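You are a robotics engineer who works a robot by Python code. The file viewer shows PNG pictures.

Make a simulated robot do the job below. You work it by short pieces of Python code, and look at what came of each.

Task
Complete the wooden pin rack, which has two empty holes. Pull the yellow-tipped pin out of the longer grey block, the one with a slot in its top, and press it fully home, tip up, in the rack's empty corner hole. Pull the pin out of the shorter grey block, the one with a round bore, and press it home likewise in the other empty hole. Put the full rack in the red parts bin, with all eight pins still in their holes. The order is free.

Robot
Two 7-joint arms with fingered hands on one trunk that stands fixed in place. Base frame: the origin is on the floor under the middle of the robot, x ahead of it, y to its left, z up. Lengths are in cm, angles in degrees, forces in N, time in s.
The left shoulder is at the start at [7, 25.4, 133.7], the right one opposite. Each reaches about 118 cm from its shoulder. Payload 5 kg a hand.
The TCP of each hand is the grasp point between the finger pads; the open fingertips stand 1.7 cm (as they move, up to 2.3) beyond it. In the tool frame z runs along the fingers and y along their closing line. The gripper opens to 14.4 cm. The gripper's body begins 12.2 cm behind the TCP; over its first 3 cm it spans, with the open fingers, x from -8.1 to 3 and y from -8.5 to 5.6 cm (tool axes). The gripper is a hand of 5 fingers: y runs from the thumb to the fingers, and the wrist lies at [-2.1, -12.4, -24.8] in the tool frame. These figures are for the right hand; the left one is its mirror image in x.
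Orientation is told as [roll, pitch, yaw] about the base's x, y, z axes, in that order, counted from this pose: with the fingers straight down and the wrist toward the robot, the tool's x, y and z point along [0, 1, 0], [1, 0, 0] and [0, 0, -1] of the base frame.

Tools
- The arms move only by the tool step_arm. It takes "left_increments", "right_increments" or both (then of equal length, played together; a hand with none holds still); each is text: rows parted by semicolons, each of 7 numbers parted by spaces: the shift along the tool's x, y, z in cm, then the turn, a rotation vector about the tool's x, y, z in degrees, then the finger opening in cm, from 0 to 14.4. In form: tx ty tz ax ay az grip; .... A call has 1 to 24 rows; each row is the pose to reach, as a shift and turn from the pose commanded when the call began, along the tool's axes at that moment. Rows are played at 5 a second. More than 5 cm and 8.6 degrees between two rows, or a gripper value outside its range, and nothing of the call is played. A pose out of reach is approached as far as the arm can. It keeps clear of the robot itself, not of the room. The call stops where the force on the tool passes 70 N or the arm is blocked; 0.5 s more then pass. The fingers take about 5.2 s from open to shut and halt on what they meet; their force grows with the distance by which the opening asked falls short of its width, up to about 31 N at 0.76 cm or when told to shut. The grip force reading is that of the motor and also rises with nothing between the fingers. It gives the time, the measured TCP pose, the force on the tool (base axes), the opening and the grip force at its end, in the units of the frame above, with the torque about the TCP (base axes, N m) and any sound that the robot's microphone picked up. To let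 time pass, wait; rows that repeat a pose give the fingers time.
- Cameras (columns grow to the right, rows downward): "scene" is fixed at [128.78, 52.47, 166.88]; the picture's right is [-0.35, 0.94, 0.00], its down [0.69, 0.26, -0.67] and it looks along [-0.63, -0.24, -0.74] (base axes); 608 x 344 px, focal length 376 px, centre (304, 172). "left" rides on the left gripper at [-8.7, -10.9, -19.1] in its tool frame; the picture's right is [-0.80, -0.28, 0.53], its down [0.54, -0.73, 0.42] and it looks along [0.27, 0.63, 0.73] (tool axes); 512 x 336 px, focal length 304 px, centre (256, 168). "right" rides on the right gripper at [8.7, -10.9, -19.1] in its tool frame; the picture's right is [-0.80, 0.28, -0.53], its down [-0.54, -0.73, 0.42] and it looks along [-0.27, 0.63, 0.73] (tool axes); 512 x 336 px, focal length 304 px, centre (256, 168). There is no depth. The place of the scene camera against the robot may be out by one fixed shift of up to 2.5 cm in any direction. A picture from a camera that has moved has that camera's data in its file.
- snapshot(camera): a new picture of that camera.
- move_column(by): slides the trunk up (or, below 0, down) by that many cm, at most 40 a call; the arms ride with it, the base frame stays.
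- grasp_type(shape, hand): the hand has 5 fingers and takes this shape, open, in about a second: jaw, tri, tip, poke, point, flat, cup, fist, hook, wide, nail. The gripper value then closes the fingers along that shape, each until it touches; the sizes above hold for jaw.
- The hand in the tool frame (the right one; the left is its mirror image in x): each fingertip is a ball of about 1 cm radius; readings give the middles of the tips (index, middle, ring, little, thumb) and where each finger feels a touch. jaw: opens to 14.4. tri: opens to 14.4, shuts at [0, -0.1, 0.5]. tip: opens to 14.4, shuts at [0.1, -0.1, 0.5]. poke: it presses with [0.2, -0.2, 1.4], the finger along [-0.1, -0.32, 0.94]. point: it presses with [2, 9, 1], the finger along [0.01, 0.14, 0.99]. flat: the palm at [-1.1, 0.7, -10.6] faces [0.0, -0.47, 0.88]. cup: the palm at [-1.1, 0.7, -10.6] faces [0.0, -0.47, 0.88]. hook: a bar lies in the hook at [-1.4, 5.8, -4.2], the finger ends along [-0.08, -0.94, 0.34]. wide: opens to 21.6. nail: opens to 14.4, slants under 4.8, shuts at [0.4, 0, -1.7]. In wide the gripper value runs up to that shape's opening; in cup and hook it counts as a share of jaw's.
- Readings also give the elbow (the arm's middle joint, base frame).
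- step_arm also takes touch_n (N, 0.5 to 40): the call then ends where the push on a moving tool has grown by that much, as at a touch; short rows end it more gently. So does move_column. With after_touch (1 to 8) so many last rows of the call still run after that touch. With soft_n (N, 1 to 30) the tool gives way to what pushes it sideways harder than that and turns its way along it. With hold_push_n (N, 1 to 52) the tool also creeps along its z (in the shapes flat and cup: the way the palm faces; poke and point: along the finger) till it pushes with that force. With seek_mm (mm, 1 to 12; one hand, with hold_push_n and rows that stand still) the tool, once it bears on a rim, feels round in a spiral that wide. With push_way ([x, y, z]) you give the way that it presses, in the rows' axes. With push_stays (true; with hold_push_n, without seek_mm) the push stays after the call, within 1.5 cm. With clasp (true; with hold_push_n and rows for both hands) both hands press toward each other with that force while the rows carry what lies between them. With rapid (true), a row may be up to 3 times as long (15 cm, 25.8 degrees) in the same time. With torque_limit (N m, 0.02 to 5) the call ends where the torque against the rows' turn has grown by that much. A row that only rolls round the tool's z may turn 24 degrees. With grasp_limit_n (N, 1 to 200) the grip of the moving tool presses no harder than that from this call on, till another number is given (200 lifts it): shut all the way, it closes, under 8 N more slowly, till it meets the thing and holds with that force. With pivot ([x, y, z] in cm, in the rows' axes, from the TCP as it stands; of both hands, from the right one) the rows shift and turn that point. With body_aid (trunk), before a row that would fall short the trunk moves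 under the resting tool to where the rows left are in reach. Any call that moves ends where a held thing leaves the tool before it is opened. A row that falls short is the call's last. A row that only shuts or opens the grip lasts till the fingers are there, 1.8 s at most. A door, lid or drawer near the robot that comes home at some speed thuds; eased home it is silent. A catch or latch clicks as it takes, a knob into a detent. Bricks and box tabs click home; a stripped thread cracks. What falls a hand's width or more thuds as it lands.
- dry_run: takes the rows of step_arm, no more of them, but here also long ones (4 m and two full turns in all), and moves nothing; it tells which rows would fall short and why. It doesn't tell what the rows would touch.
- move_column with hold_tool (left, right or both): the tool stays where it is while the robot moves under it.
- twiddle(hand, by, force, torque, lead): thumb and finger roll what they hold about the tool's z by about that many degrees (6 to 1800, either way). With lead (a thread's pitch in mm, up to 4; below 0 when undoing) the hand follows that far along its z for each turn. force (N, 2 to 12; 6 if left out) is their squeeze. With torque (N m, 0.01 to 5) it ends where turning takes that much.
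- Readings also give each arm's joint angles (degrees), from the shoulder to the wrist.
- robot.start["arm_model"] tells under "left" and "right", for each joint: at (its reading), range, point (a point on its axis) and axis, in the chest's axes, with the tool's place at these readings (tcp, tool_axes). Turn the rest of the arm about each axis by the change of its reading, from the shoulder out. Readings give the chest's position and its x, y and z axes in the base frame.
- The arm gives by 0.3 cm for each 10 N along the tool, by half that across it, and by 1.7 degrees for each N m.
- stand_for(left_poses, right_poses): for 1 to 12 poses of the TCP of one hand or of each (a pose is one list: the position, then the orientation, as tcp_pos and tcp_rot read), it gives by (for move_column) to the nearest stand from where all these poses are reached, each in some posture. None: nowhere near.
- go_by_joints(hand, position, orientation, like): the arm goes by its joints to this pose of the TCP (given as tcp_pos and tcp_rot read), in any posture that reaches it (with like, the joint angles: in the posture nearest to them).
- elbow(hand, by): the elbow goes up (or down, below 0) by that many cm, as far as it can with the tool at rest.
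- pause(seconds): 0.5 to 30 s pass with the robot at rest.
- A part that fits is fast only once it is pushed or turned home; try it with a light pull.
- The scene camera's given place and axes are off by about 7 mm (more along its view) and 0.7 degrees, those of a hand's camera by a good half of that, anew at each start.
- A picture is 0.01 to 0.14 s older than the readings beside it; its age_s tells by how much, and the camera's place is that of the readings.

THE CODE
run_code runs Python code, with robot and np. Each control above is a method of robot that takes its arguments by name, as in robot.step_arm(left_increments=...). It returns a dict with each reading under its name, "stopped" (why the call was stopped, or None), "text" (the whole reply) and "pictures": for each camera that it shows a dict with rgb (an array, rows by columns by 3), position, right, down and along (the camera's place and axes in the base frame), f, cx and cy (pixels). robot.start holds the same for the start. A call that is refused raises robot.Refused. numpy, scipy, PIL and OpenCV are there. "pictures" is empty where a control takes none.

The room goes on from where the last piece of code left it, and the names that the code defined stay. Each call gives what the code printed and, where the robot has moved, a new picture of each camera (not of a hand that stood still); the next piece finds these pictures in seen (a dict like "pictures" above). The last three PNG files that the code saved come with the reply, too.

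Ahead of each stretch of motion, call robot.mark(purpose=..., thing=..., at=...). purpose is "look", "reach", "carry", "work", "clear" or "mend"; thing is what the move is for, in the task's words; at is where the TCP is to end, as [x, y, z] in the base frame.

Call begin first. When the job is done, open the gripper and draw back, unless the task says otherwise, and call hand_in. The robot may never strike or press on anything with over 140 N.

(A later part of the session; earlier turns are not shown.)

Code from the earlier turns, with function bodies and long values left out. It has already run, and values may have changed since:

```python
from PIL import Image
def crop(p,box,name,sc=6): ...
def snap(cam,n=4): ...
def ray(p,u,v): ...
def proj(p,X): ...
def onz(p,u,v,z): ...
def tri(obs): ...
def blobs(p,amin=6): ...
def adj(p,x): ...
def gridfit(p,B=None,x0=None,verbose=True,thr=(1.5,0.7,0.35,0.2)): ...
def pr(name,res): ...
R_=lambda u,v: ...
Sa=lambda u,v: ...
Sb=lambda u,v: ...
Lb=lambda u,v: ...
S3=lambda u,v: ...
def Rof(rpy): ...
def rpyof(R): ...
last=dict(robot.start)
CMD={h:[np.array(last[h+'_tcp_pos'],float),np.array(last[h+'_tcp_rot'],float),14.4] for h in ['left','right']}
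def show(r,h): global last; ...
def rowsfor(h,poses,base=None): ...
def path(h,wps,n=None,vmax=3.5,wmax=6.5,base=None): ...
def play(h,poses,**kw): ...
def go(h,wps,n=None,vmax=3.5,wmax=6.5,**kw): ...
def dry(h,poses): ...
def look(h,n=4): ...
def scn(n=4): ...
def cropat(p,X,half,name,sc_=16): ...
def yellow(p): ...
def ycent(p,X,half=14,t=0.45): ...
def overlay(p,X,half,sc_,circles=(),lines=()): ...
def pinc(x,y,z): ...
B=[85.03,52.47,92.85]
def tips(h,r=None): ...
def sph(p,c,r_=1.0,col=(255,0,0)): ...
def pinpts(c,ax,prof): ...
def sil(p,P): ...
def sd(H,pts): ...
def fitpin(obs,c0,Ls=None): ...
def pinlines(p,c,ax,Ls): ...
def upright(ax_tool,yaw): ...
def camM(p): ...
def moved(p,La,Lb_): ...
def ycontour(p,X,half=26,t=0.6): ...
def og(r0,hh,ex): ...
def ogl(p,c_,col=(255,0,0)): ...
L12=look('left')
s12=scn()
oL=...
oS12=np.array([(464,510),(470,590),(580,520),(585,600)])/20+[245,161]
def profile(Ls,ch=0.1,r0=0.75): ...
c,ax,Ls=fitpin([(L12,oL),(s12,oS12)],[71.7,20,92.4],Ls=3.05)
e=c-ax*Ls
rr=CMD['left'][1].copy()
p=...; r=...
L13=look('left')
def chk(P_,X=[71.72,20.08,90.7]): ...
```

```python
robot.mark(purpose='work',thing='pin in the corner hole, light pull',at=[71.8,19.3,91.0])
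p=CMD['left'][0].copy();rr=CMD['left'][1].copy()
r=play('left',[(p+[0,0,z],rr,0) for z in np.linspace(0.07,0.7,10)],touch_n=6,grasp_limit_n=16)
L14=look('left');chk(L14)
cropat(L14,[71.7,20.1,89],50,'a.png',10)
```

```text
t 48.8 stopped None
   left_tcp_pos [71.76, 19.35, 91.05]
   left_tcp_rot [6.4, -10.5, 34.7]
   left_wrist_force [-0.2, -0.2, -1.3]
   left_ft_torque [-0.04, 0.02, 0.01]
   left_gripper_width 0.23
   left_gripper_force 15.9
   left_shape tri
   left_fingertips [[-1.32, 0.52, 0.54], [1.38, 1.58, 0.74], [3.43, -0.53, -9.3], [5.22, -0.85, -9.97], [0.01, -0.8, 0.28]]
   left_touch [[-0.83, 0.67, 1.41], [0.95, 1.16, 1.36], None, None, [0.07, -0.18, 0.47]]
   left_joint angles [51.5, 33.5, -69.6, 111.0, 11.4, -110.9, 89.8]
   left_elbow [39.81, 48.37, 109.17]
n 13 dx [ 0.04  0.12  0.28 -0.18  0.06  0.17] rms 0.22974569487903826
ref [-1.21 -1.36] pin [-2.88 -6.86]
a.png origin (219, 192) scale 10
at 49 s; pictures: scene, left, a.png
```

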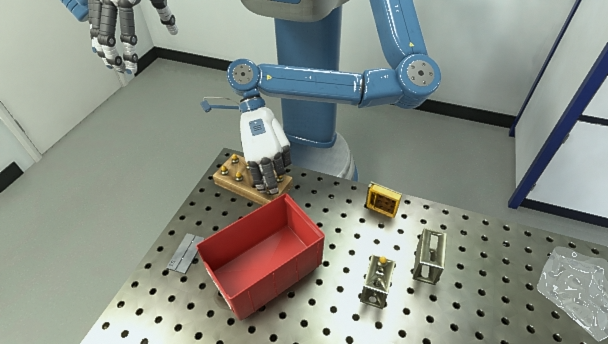

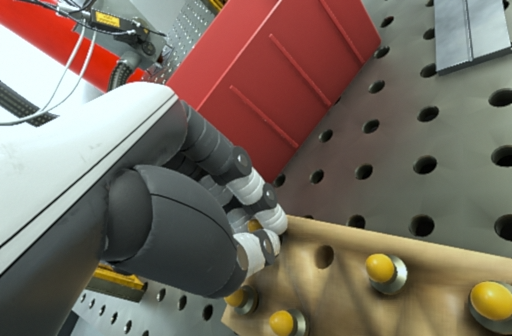

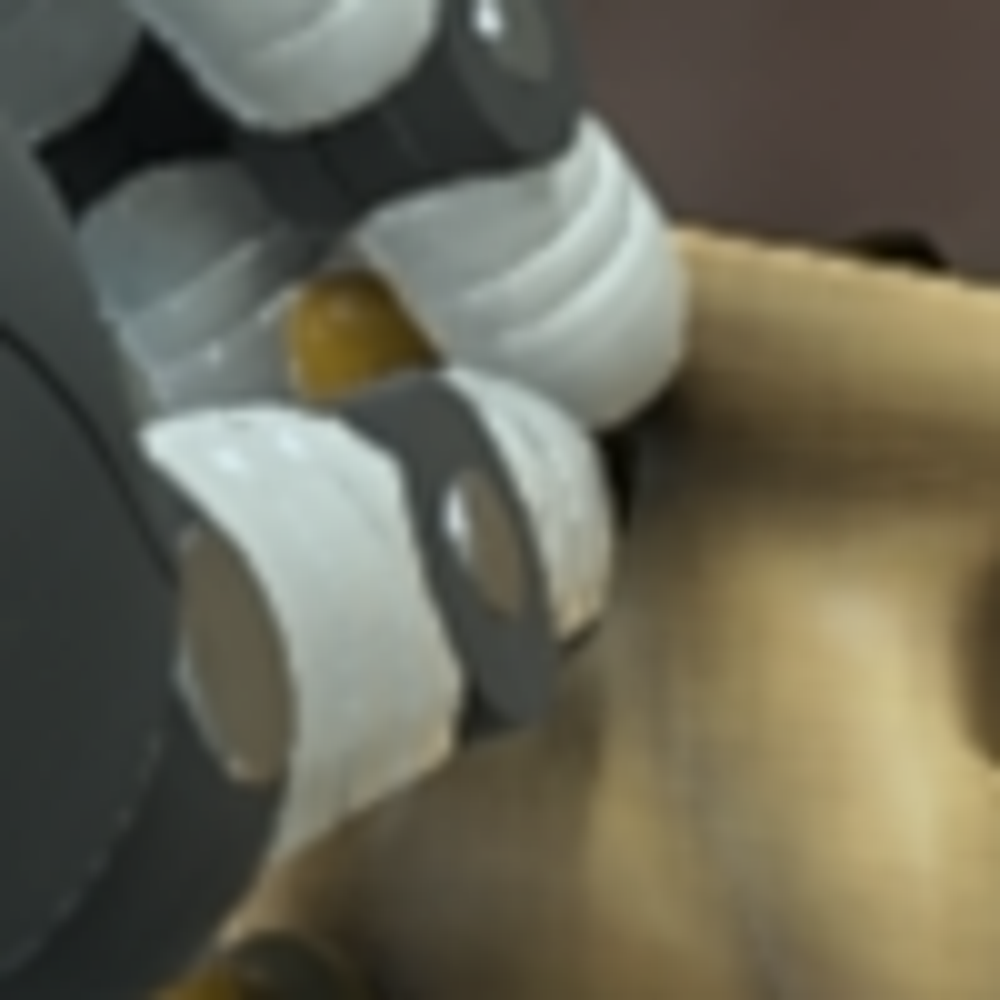

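```python
robot.mark(purpose='work',thing='pin from the longer block, pressed home in the corner hole',at=[71.8,19.3,90.5])
p=CMD['left'][0].copy();rr=CMD['left'][1].copy()
r=play('left',[(p-[0,0,z],rr,0) for z in np.linspace(0.2,2.2,14)],touch_n=18,grasp_limit_n=14)
robot.mark(purpose='clear',thing='pin in the corner hole',at=[71.8,19.5,97])
p=CMD['left'][0].copy();rr=CMD['left'][1].copy()
r=play('left',[(p,rr,2.6),(p+[0,0.1,0.2],rr,2.6),(p+[0,0.2,0.6],rr,2.6),(p+[0,0.2,1.5],rr,2.6),(p+[0,0.2,2.8],rr,2.6),(p+[0,0.2,4],rr,2.6)])
L15=look('left');s15=scn()
crop(L15,(200,170,512,336),'a.png',5)
crop(s15,(200,140,310,220),'b.png',10)
```

```text
t 51.2 stopped stopped in row 10 (left hand): the force on the tool changed by as much as was asked; the commanded pose now lies on the row's line, as far along as the tool got
   left_tcp_pos [71.77, 19.4, 90.45]
   left_tcp_rot [6.4, -10.5, 34.7]
   left_wrist_force [-0.9, -0.9, 1.9]
   left_ft_torque [-0.07, -0.03, -0.01]
   left_gripper_width 0.13
   left_gripper_force 14.3
   left_shape tri
   left_fingertips [[-1.32, 0.52, 0.54], [1.38, 1.58, 0.74], [3.43, -0.53, -9.3], [5.22, -0.85, -9.97], [-0.01, -0.72, 0.32]]
   left_touch [[-0.71, 0.66, 1.16], [0.91, 1.17, 1.39], None, None, [0.17, -0.18, 0.65]]
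   left_joint angles [51.1, 33.4, -69.4, 110.7, 10.9, -110.6, 89.7]
   left_elbow [39.46, 48.41, 109.05]
t 53.8 stopped None
   left_tcp_pos [71.78, 19.52, 94.59]
   left_tcp_rot [6.4, -10.6, 34.7]
   left_wrist_force [0.7, 1.3, -0.2]
   left_ft_torque [-0.03, 0.01, 0.03]
   left_gripper_width 2.82
   left_gripper_force 0.0
   left_shape tri
   left_fingertips [[-1.16, 2.31, 0.66], [1.17, 2.3, 0.61], [3.51, -1.03, -7.91], [5.1, -1.21, -8.79], [0.02, -2.53, 0.42]]
   left_joint angles [52.8, 33.6, -67.1, 113.0, 12.6, -113.6, 87.6]
   left_elbow [40.38, 48.8, 110.35]
n 15 dx [-0.01  0.01  0.26 -0.12 -0.08  0.1 ] rms 0.40048208992619416
at 54 s; pictures: scene, left, a.png, b.png
```

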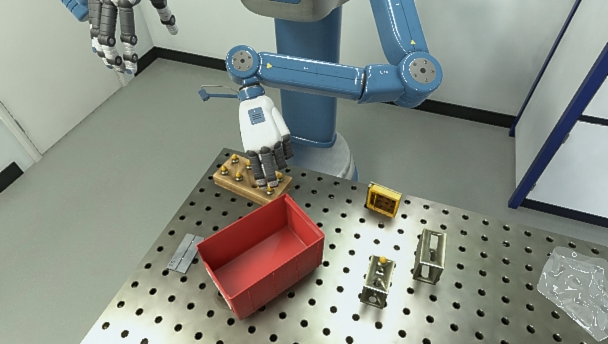

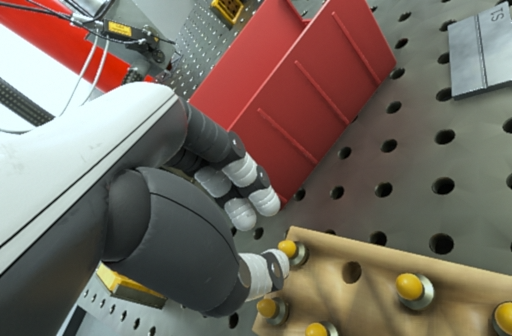

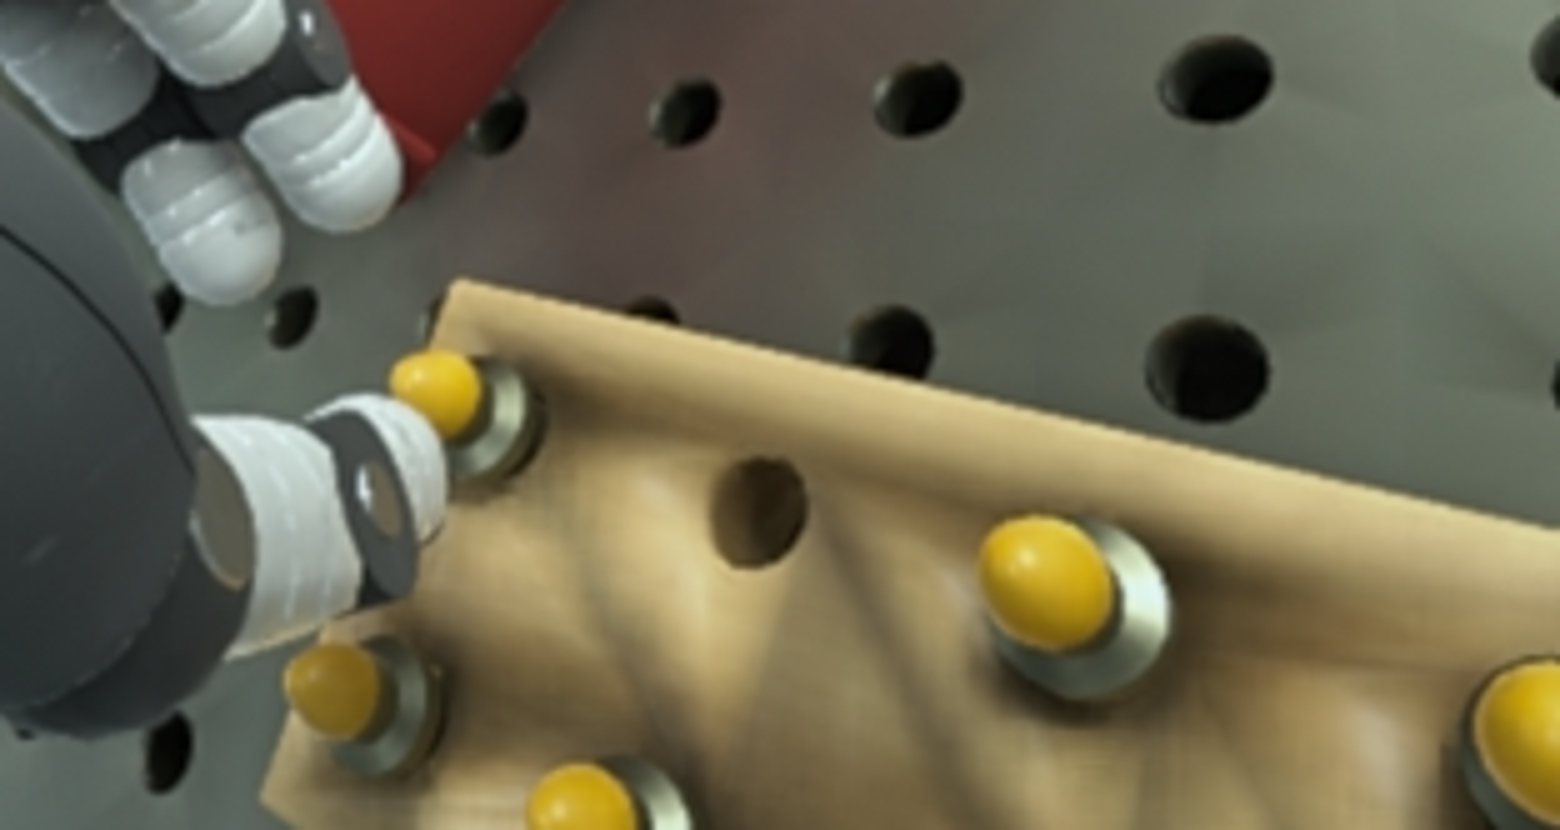

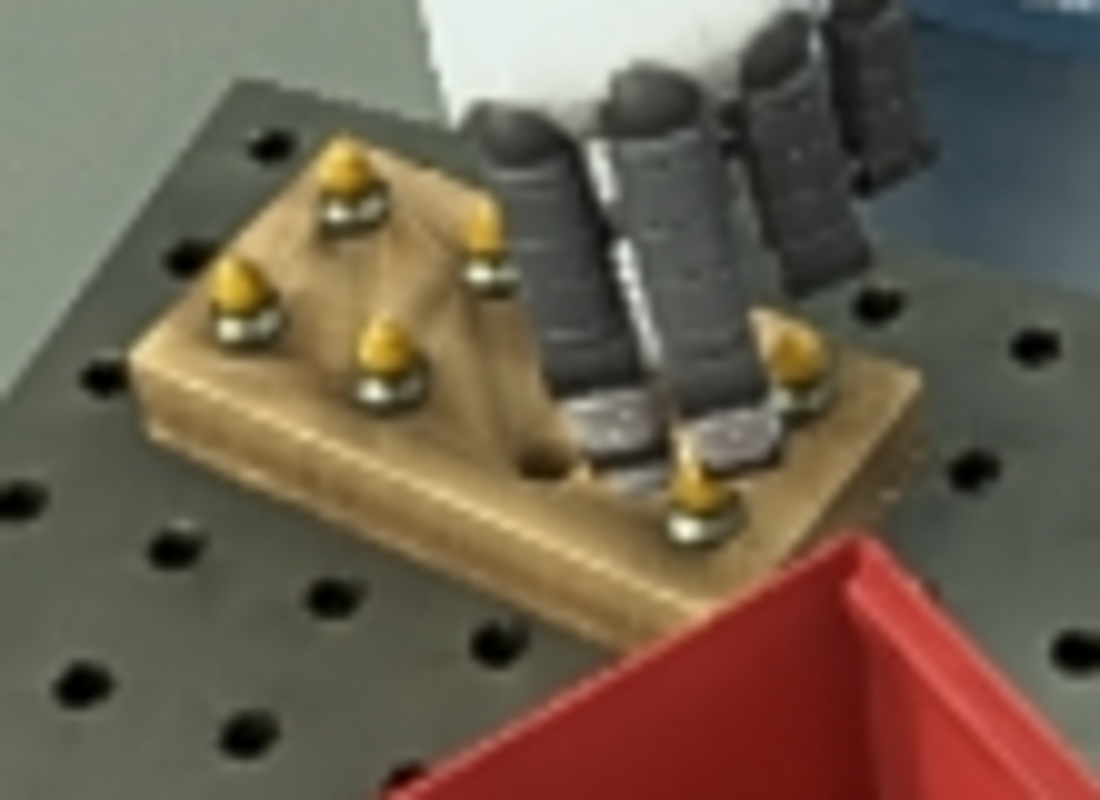

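```python
r2=np.array([0,-4,25.]);pB=np.array([85.05,52.47,94.3])-Rof(r2)@[0.03,0.23,0.5];print(pB)
robot.mark(purpose='reach',thing='pin in the shorter grey block',at=list(pB))
poses=path('left',[([72.0,21.5,101.5],[5,-9,34],2.8),([78,37,103.5],[2,-6,29],2.8),([pB[0]-0.3,pB[1]-0.8,101],r2,2.8),([pB[0],pB[1],97.8],r2,2.8)],n=20)
r=play('left',poses)
L16=look('left');s16=scn();T=tips('left');print(T)
Image.fromarray(overlay(L16,[85.05,52.47,96],60,8,pinc(*B),[sph(L16,T[i]) for i in (0,1,4)])).save('a.png')
crop(s16,(200,140,310,220),'b.png',12)
```

```text
[84.82 52.33 94.78]
t 58.9 stopped None
   left_tcp_pos [84.9, 52.25, 97.89]
   left_tcp_rot [0.3, -4.0, 25.0]
   left_wrist_force [0.0, -0.3, -0.2]
   left_ft_torque [0.0, 0.03, -0.06]
   left_gripper_width 2.91
   left_gripper_force 0.0
   left_shape tri
   left_fingertips [[-1.22, 2.44, 0.66], [1.24, 2.42, 0.62], [3.51, -1.03, -7.91], [5.1, -1.21, -8.79], [-0.03, -2.68, 0.45]]
   left_joint angles [52.8, 57.8, -51.5, 90.6, 38.3, -70.0, 54.7]
   left_elbow [29.86, 63.43, 119.16]
n 48 dx [-0.06  0.07  0.19  0.1  -0.06  0.05] rms 0.1549345685605865
[[ 87.66  52.2   97.4 ]
 [ 86.6   54.42  97.45]
 [ 82.    54.73 105.73]
 [ 81.11  56.06 106.6 ]
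 [ 82.52  51.11  97.25]]
at 59 s; pictures: scene, left, a.png, b.png
```

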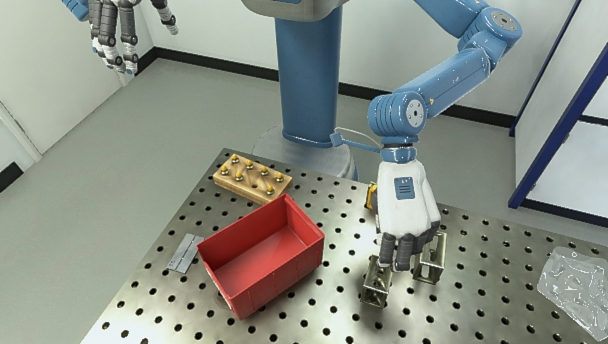

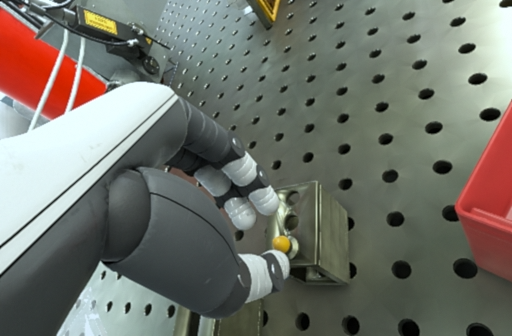

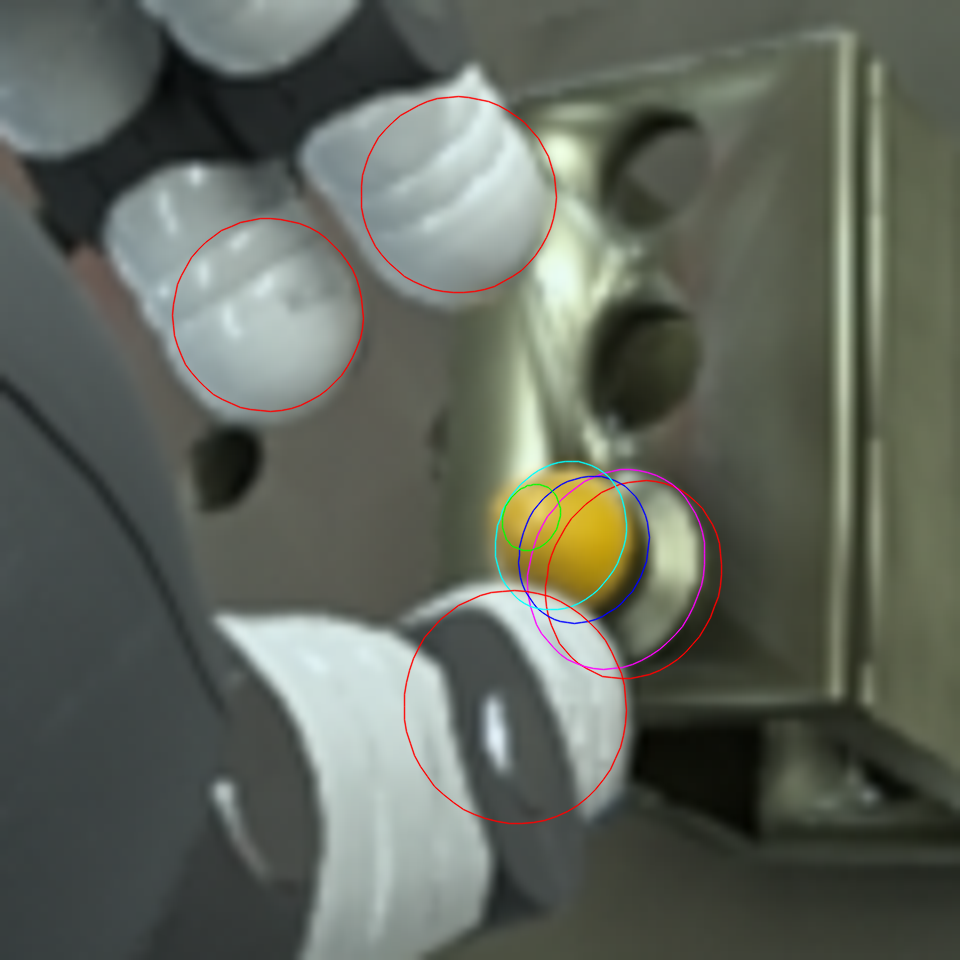

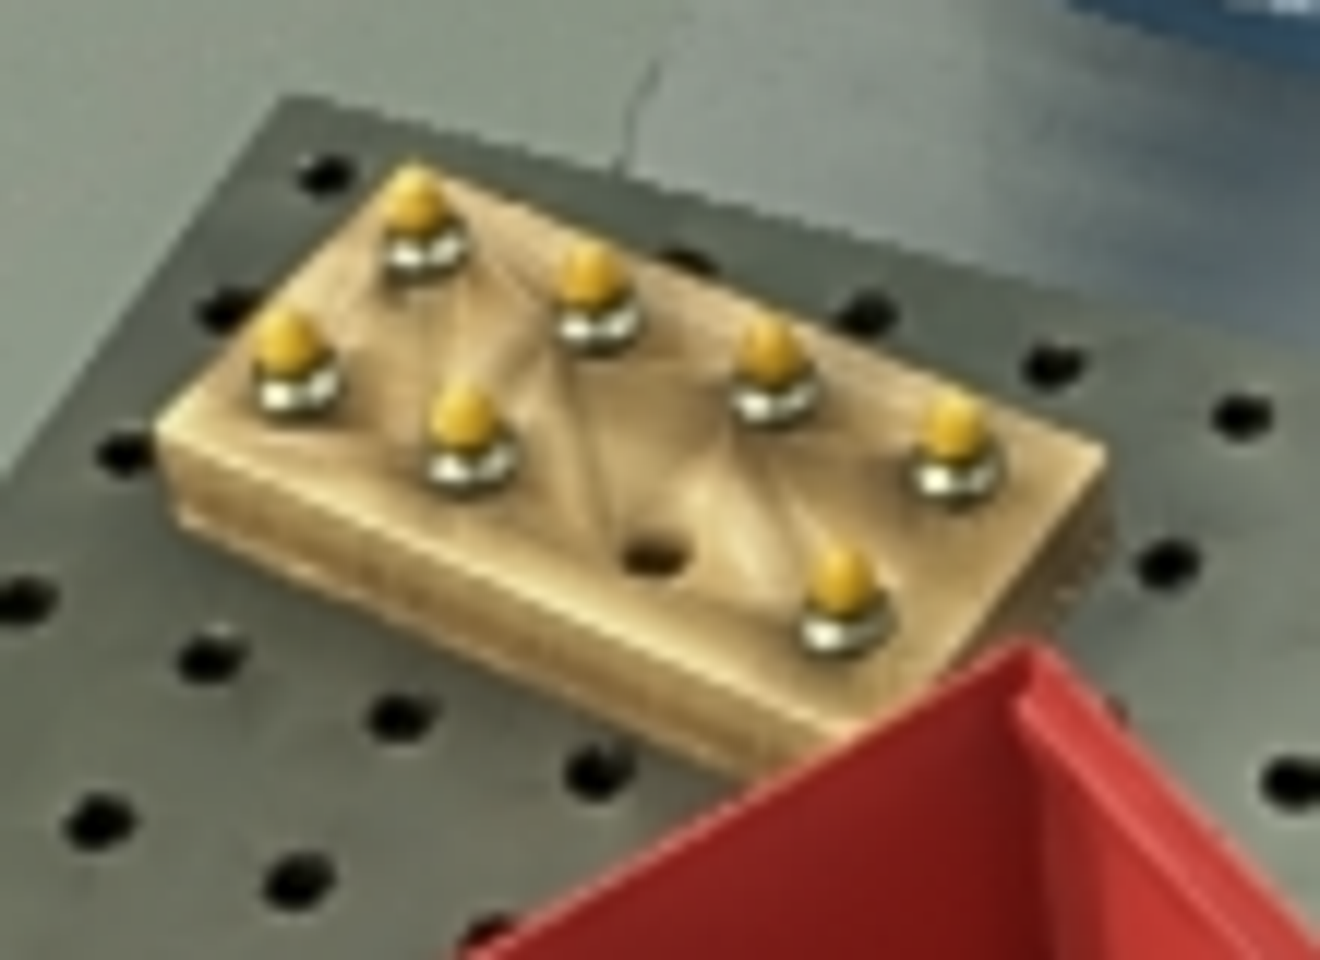

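```python
robot.mark(purpose='reach',thing='pin in the shorter grey block',at=list(pB))
pt=np.array([pB[0]+0.08,pB[1]+0.03,94.7])
r=go('left',[(pt,r2,2.3)],n=10,touch_n=2.5)
print(tips('left'))
L17=look('left')
p=CMD['left'][0].copy();rr=CMD['left'][1].copy()
if abs(r['left_tcp_pos'][2]-94.8)<0.2:
    r=play('left',[(p,rr,0)]*4,grasp_limit_n=10)
L18=look('left');T=tips('left');print(T)
Image.fromarray(np.hstack([overlay(P_,[85.05,52.47,94],45,9,pinc(*B)) for P_ in (L17,L18)])).save('a.png')
```

```text
t 61.3 stopped None
   left_tcp_pos [84.9, 52.29, 94.85]
   left_tcp_rot [0.3, -4.0, 25.0]
   left_wrist_force [0.8, 0.5, -0.6]
   left_ft_torque [-0.02, 0.01, -0.02]
   left_gripper_width 2.21
   left_gripper_force 0.0
   left_shape tri
   left_fingertips [[-1.29, 2.22, 0.57], [1.23, 2.23, 0.55], [3.52, -1.01, -7.82], [5.1, -1.2, -8.69], [0.09, -2.28, 0.36]]
   left_joint angles [50.7, 56.9, -51.8, 89.3, 36.6, -67.6, 55.6]
   left_elbow [29.85, 63.01, 117.95]
[[ 87.49  52.08  94.43]
 [ 86.43  54.36  94.46]
 [ 82.02  54.79 102.6 ]
 [ 81.13  56.11 103.46]
 [ 82.82  51.42  94.33]]
n 39 dx [-0.04 -0.04  0.31  0.08  0.06  0.11] rms 0.2851692259729644
t 63.2 stopped None
   left_tcp_pos [84.87, 52.29, 94.9]
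   left_tcp_rot [0.3, -4.0, 25.0]
   left_wrist_force [-0.3, -0.4, 2.0]
   left_mean force [-0.4, 0.27, 0.6]
   left_ft_torque [0.02, 0.01, 0.01]
   left_gripper_width 0.57
   left_gripper_force 7.1
   left_shape tri
   left_fingertips [[-1.38, 0.94, 0.57], [1.26, 1.37, 0.5], [3.48, -0.88, -8.99], [5.19, -0.91, -9.73], [-0.06, -1.48, 0.4]]
   left_touch [[-0.62, 0.55, 0.45], [0.61, 1.01, 1.54], None, None, [0.05, -0.64, 0.74]]
   left_joint angles [50.7, 57.0, -51.8, 89.4, 36.5, -67.7, 55.6]
   left_elbow [29.85, 63.01, 117.95]
n 39 dx [-0.07 -0.02  0.28  0.11 -0.    0.09] rms 0.17042426154497145
[[ 86.34  51.46  94.39]
 [ 85.61  54.03  94.5 ]
 [ 82.05  54.76 103.82]
 [ 81.26  56.28 104.57]
 [ 83.58  51.63  94.4 ]]
at 63 s; pictures: scene, left, a.png
```

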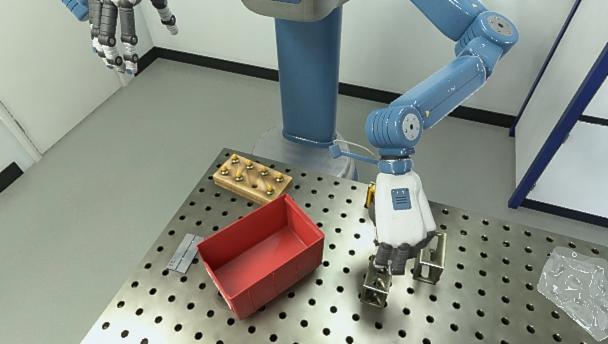

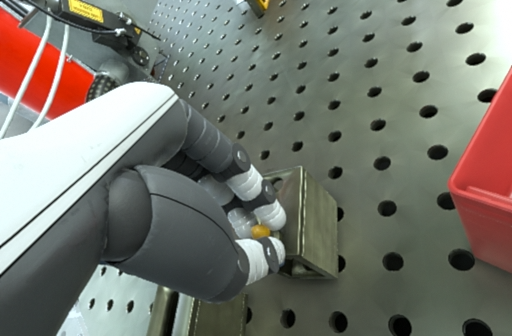

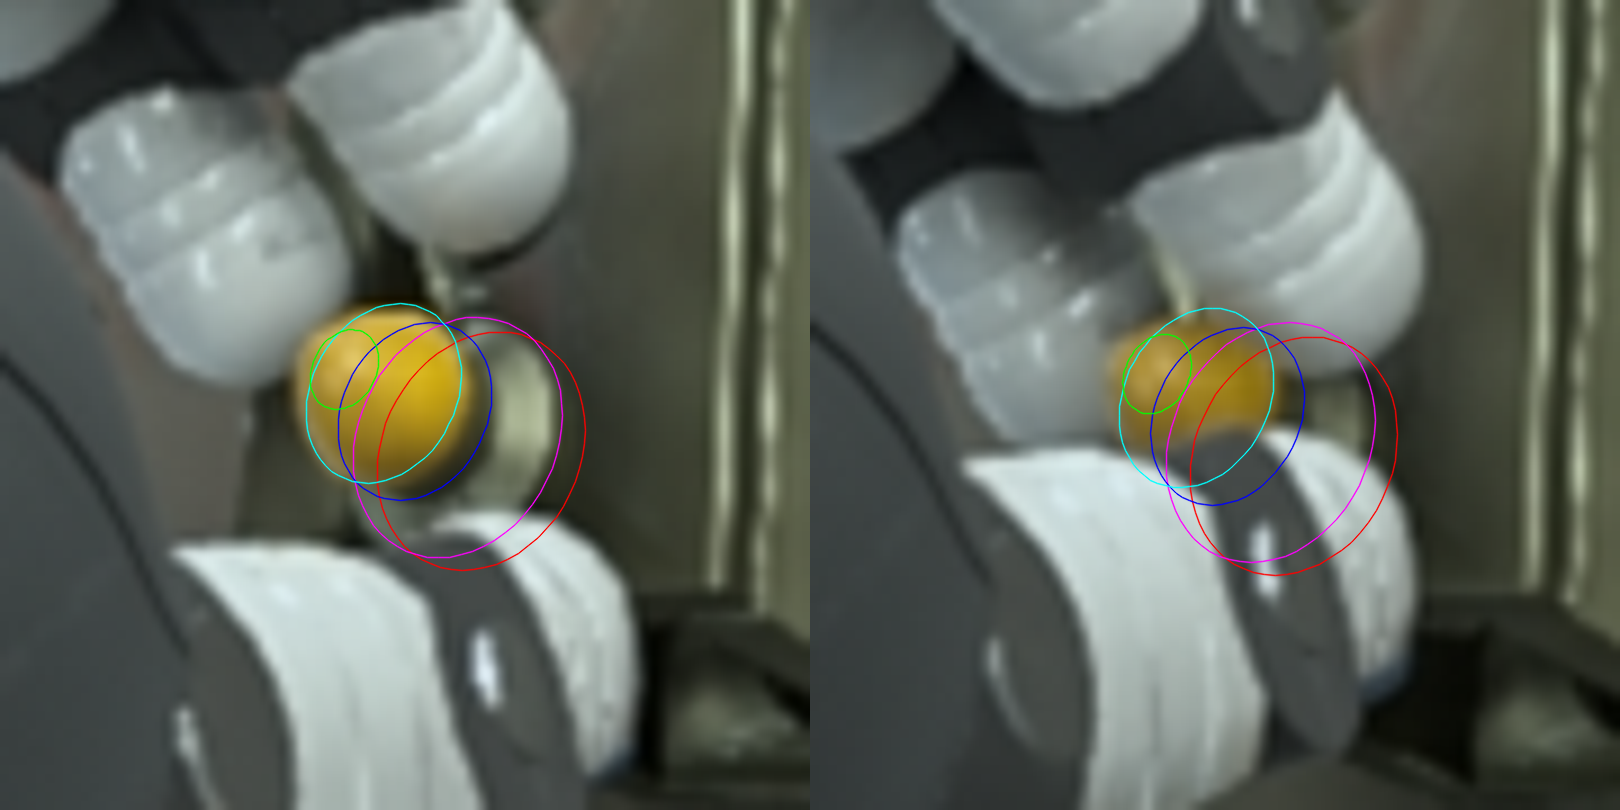

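```python
robot.mark(purpose='work',thing='pin in the shorter grey block',at=[84.9,52.3,102.5])
p=CMD['left'][0].copy();rr=CMD['left'][1].copy()
r=play('left',[(p+[0,0,z],rr,0) for z in [0.08,0.16,0.24,0.32,0.4,0.5,0.6,0.75,0.95,1.2]],touch_n=3.0)
L19=look('left');T=tips('left');print(T)
Image.fromarray(np.hstack([overlay(P_,[85.05,52.47,94],45,9,pinc(*B)) for P_ in (L18,L19)])).save('a.png')
```

```text
t 65.6 stopped None
   left_tcp_pos [84.93, 52.35, 96.01]
   left_tcp_rot [0.2, -4.0, 25.1]
   left_wrist_force [-1.1, 0.2, -1.4]
   left_ft_torque [0.01, -0.01, -0.02]
   left_gripper_width 0.57
   left_gripper_force 6.6
   left_shape tri
   left_fingertips [[-1.38, 0.94, 0.57], [1.28, 1.4, 0.6], [3.53, -0.68, -9.29], [5.15, -0.81, -10.05], [-0.06, -1.48, 0.4]]
   left_touch [[-0.55, 0.49, 0.35], [0.8, 0.97, 1.36], None, None, [0.01, -0.71, 0.72]]
   left_joint angles [51.4, 57.0, -51.4, 89.7, 37.1, -68.7, 55.0]
   left_elbow [30.01, 63.15, 118.31]
n 44 dx [-0.03  0.05  0.11 -0.03  0.02 -0.02] rms 0.17314428310279834
[[ 86.4   51.52  95.5 ]
 [ 85.69  54.12  95.51]
 [ 82.24  54.95 105.24]
 [ 81.39  56.34 106.  ]
 [ 83.64  51.68  95.51]]
at 66 s; pictures: scene, left, a.png
```

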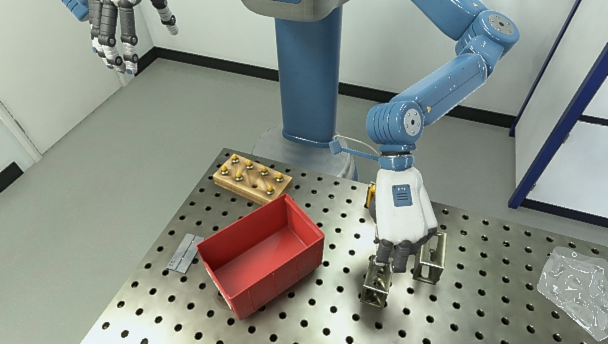

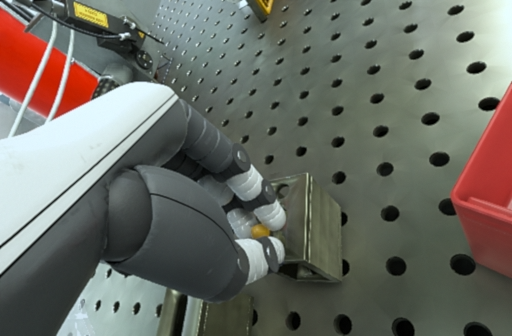

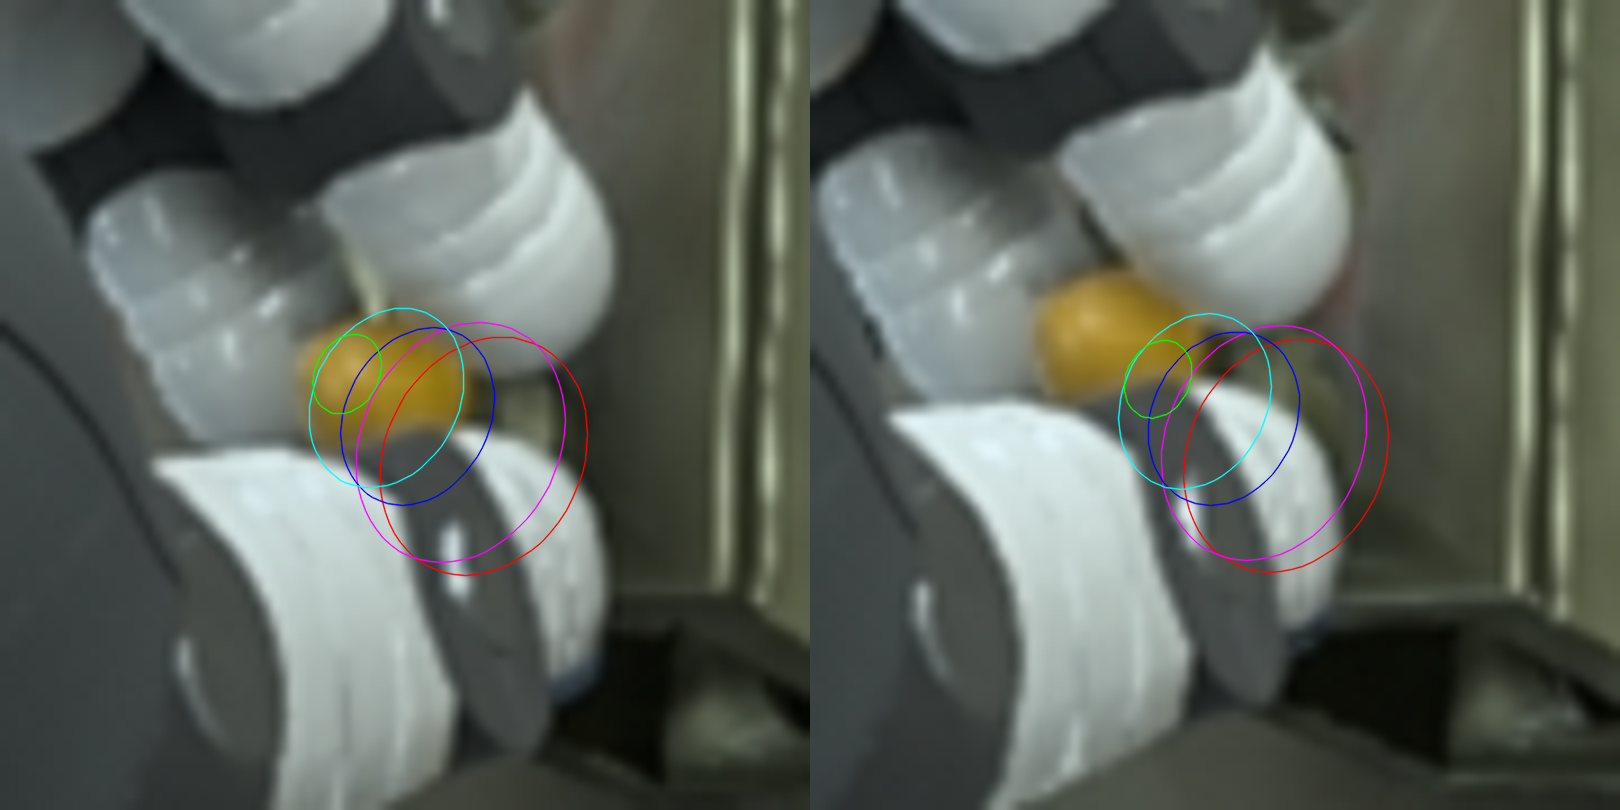

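```python
p=CMD['left'][0].copy();rr=CMD['left'][1].copy()
r=play('left',[(p+[0,0,z],rr,0) for z in [0.3,0.7,1.2,1.8,2.5,3.4,4.5,5.7,6.7,7.3]],grasp_limit_n=12)
L20=look('left');s20=scn();X=np.array(last['left_tcp_pos'])-[0,0,2]
cropat(L20,X,50,'a.png',10)
cropat(s20,X,25,'b.png',20)
```

```text
t 68.1 stopped None
   left_tcp_pos [84.9, 52.46, 103.31]
   left_tcp_rot [0.1, -4.0, 24.9]
   left_wrist_force [0.1, -0.2, -0.2]
   left_ft_torque [-0.04, 0.0, -0.02]
   left_gripper_width 0.58
   left_gripper_force 11.7
   left_shape tri
   left_fingertips [[-1.27, 0.76, 0.5], [1.28, 1.4, 0.6], [3.58, -0.63, -9.31], [5.26, -0.79, -9.97], [0.03, -1.37, 0.36]]
   left_touch [[-0.62, 0.61, 0.46], [0.7, 0.99, 1.29], None, None, [-0.06, -0.7, 0.76]]
   left_joint angles [56.6, 58.2, -50.2, 91.8, 40.8, -74.4, 52.5]
   left_elbow [30.82, 63.53, 120.73]
n 66 dx [-0.15 -0.14  0.17 -0.03  0.04  0.06] rms 0.19412244510890922
a.png origin (221, 192) scale 10
b.png origin (363, 216) scale 20
at 68 s; pictures: scene, left, a.png, b.png
```

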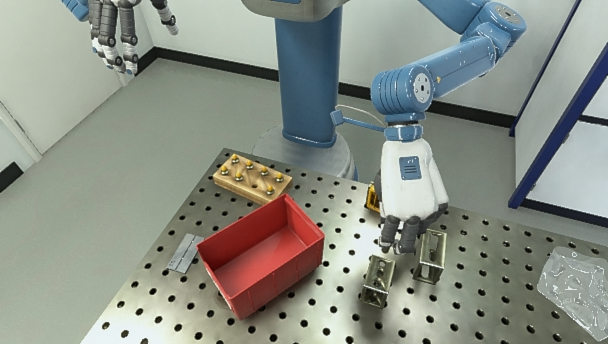

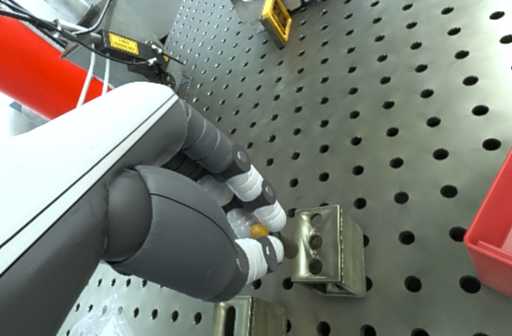

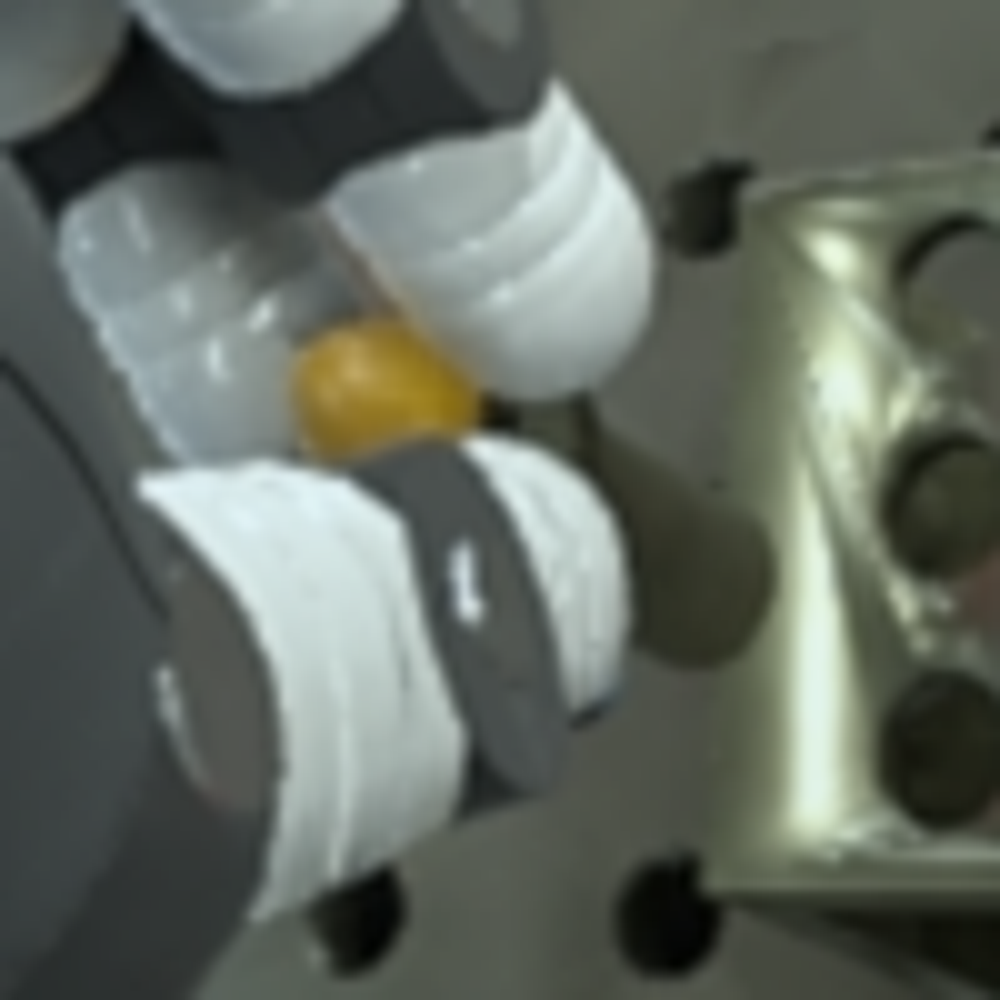

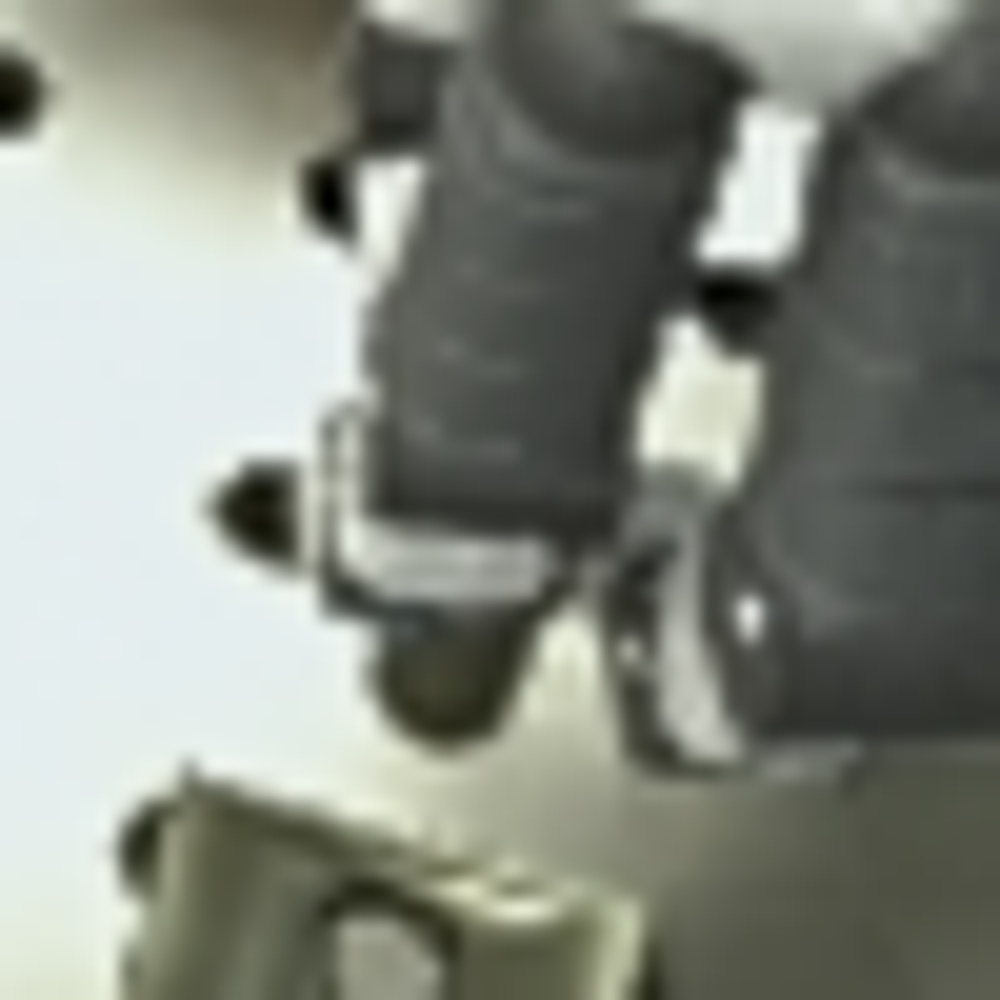

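```python
oL=np.array([(615,440),(680,478),(740,510),(774,575),(748,640),(700,668),(645,655),(292,380),(310,342),(305,435),(365,321)])/10+[221,192]
oS20=np.array([(378,640),(372,685),(395,728),(445,748),(492,728),(520,665),(540,615)])/20+[363,216]
c,ax,Ls=fitpin([(L20,oL),(s20,oS20)],[85,52.5,101.3],Ls=3.05)
Rt=Rof(last['left_tcp_rot']);pt=np.array(last['left_tcp_pos'])
axT=Rt.T@ax;endT=Rt.T@(c-ax*Ls-pt);print('tool collar',Rt.T@(c-pt),'axis',axT,'end',endT)
H3=onz(L15,200+760/5,170+512/5,88.33);print('H3',H3,onz(s16,200+655/12,140+556/12,88.33))
Rg=upright(axT,35);rg=rpyof(Rg);pg=H3+[0,0,1.5]-Rg@endT;print(rg,pg)
poses=path('left',[([76.5,33,104.5],(rg+r2)/2,0),([pg[0]+0.4,pg[1]+1.2,101],rg,0),(pg,rg,0)],n=22)
dry('left',poses+[(pg-[0,0,4.5],rg,0)])
```

```text
collar [ 85.13  52.47 101.31] tilt x,y [1.39 3.73] Ls 2.5 res [-0.5  -0.35  0.06  0.22 -0.02 -0.26 -0.16  0.08  0.21 -0.27 -0.06 -0.3  -0.2   0.17  0.24 -0.07 -0.34 -0.42  0.  ]
tool collar [-0.09  0.08  2.01] axis [ 0.05  0.12 -0.99] end [-0.24 -0.29  5.04]
H3 [71.14 15.11 88.33] [71.31 15.09 88.33]
[ 2.91 -6.82 34.83] [70.89 14.92 94.87]
every row is in reach
left fingertips at the last pose, as now bent (base frame): [[72.3, 14.3, 90.0], [71.3, 16.8, 90.1], [67.7, 16.5, 99.8], [66.5, 17.7, 100.5], [69.8, 14.1, 89.9]]
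at 68 s; pictures: scene
```

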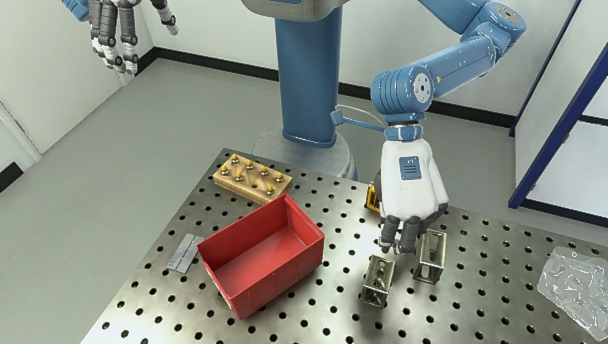

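```python
robot.mark(purpose='carry',thing='pin from the shorter block, to the other empty hole',at=list(pg-[0,0,4.1]))
r=play('left',poses)
L21=look('left');s21=scn()
X=np.array(last['left_tcp_pos'])-[0,0,3.5]
cropat(L21,X,50,'a.png',10)
cropat(s21,X,25,'b.png',20)
```

```text
t 73.6 stopped None
   left_tcp_pos [70.89, 14.94, 94.94]
   left_tcp_rot [3.0, -6.7, 34.6]
   left_wrist_force [0.0, -1.0, -1.0]
   left_ft_torque [0.0, 0.01, -0.02]
   left_gripper_width 0.65
   left_gripper_force 11.9
   left_shape tri
   left_fingertips [[-1.18, 0.8, 0.54], [1.24, 1.46, 0.63], [3.58, -0.63, -9.31], [5.26, -0.79, -9.97], [0.05, -1.31, 0.39]]
   left_touch [[-0.6, 0.53, 0.58], [0.57, 1.0, 1.33], None, None, [-0.04, -0.64, 0.73]]
   left_joint angles [59.0, 32.3, -73.5, 113.0, 21.7, -112.2, 96.5]
   left_elbow [42.8, 47.5, 113.13]
n 16 dx [ 0.03  0.17  0.35 -0.32  0.15  0.1 ] rms 0.2555222199345241
a.png origin (235, 197) scale 10
b.png origin (228, 152) scale 20
at 74 s; pictures: scene, left, a.png, b.png
```

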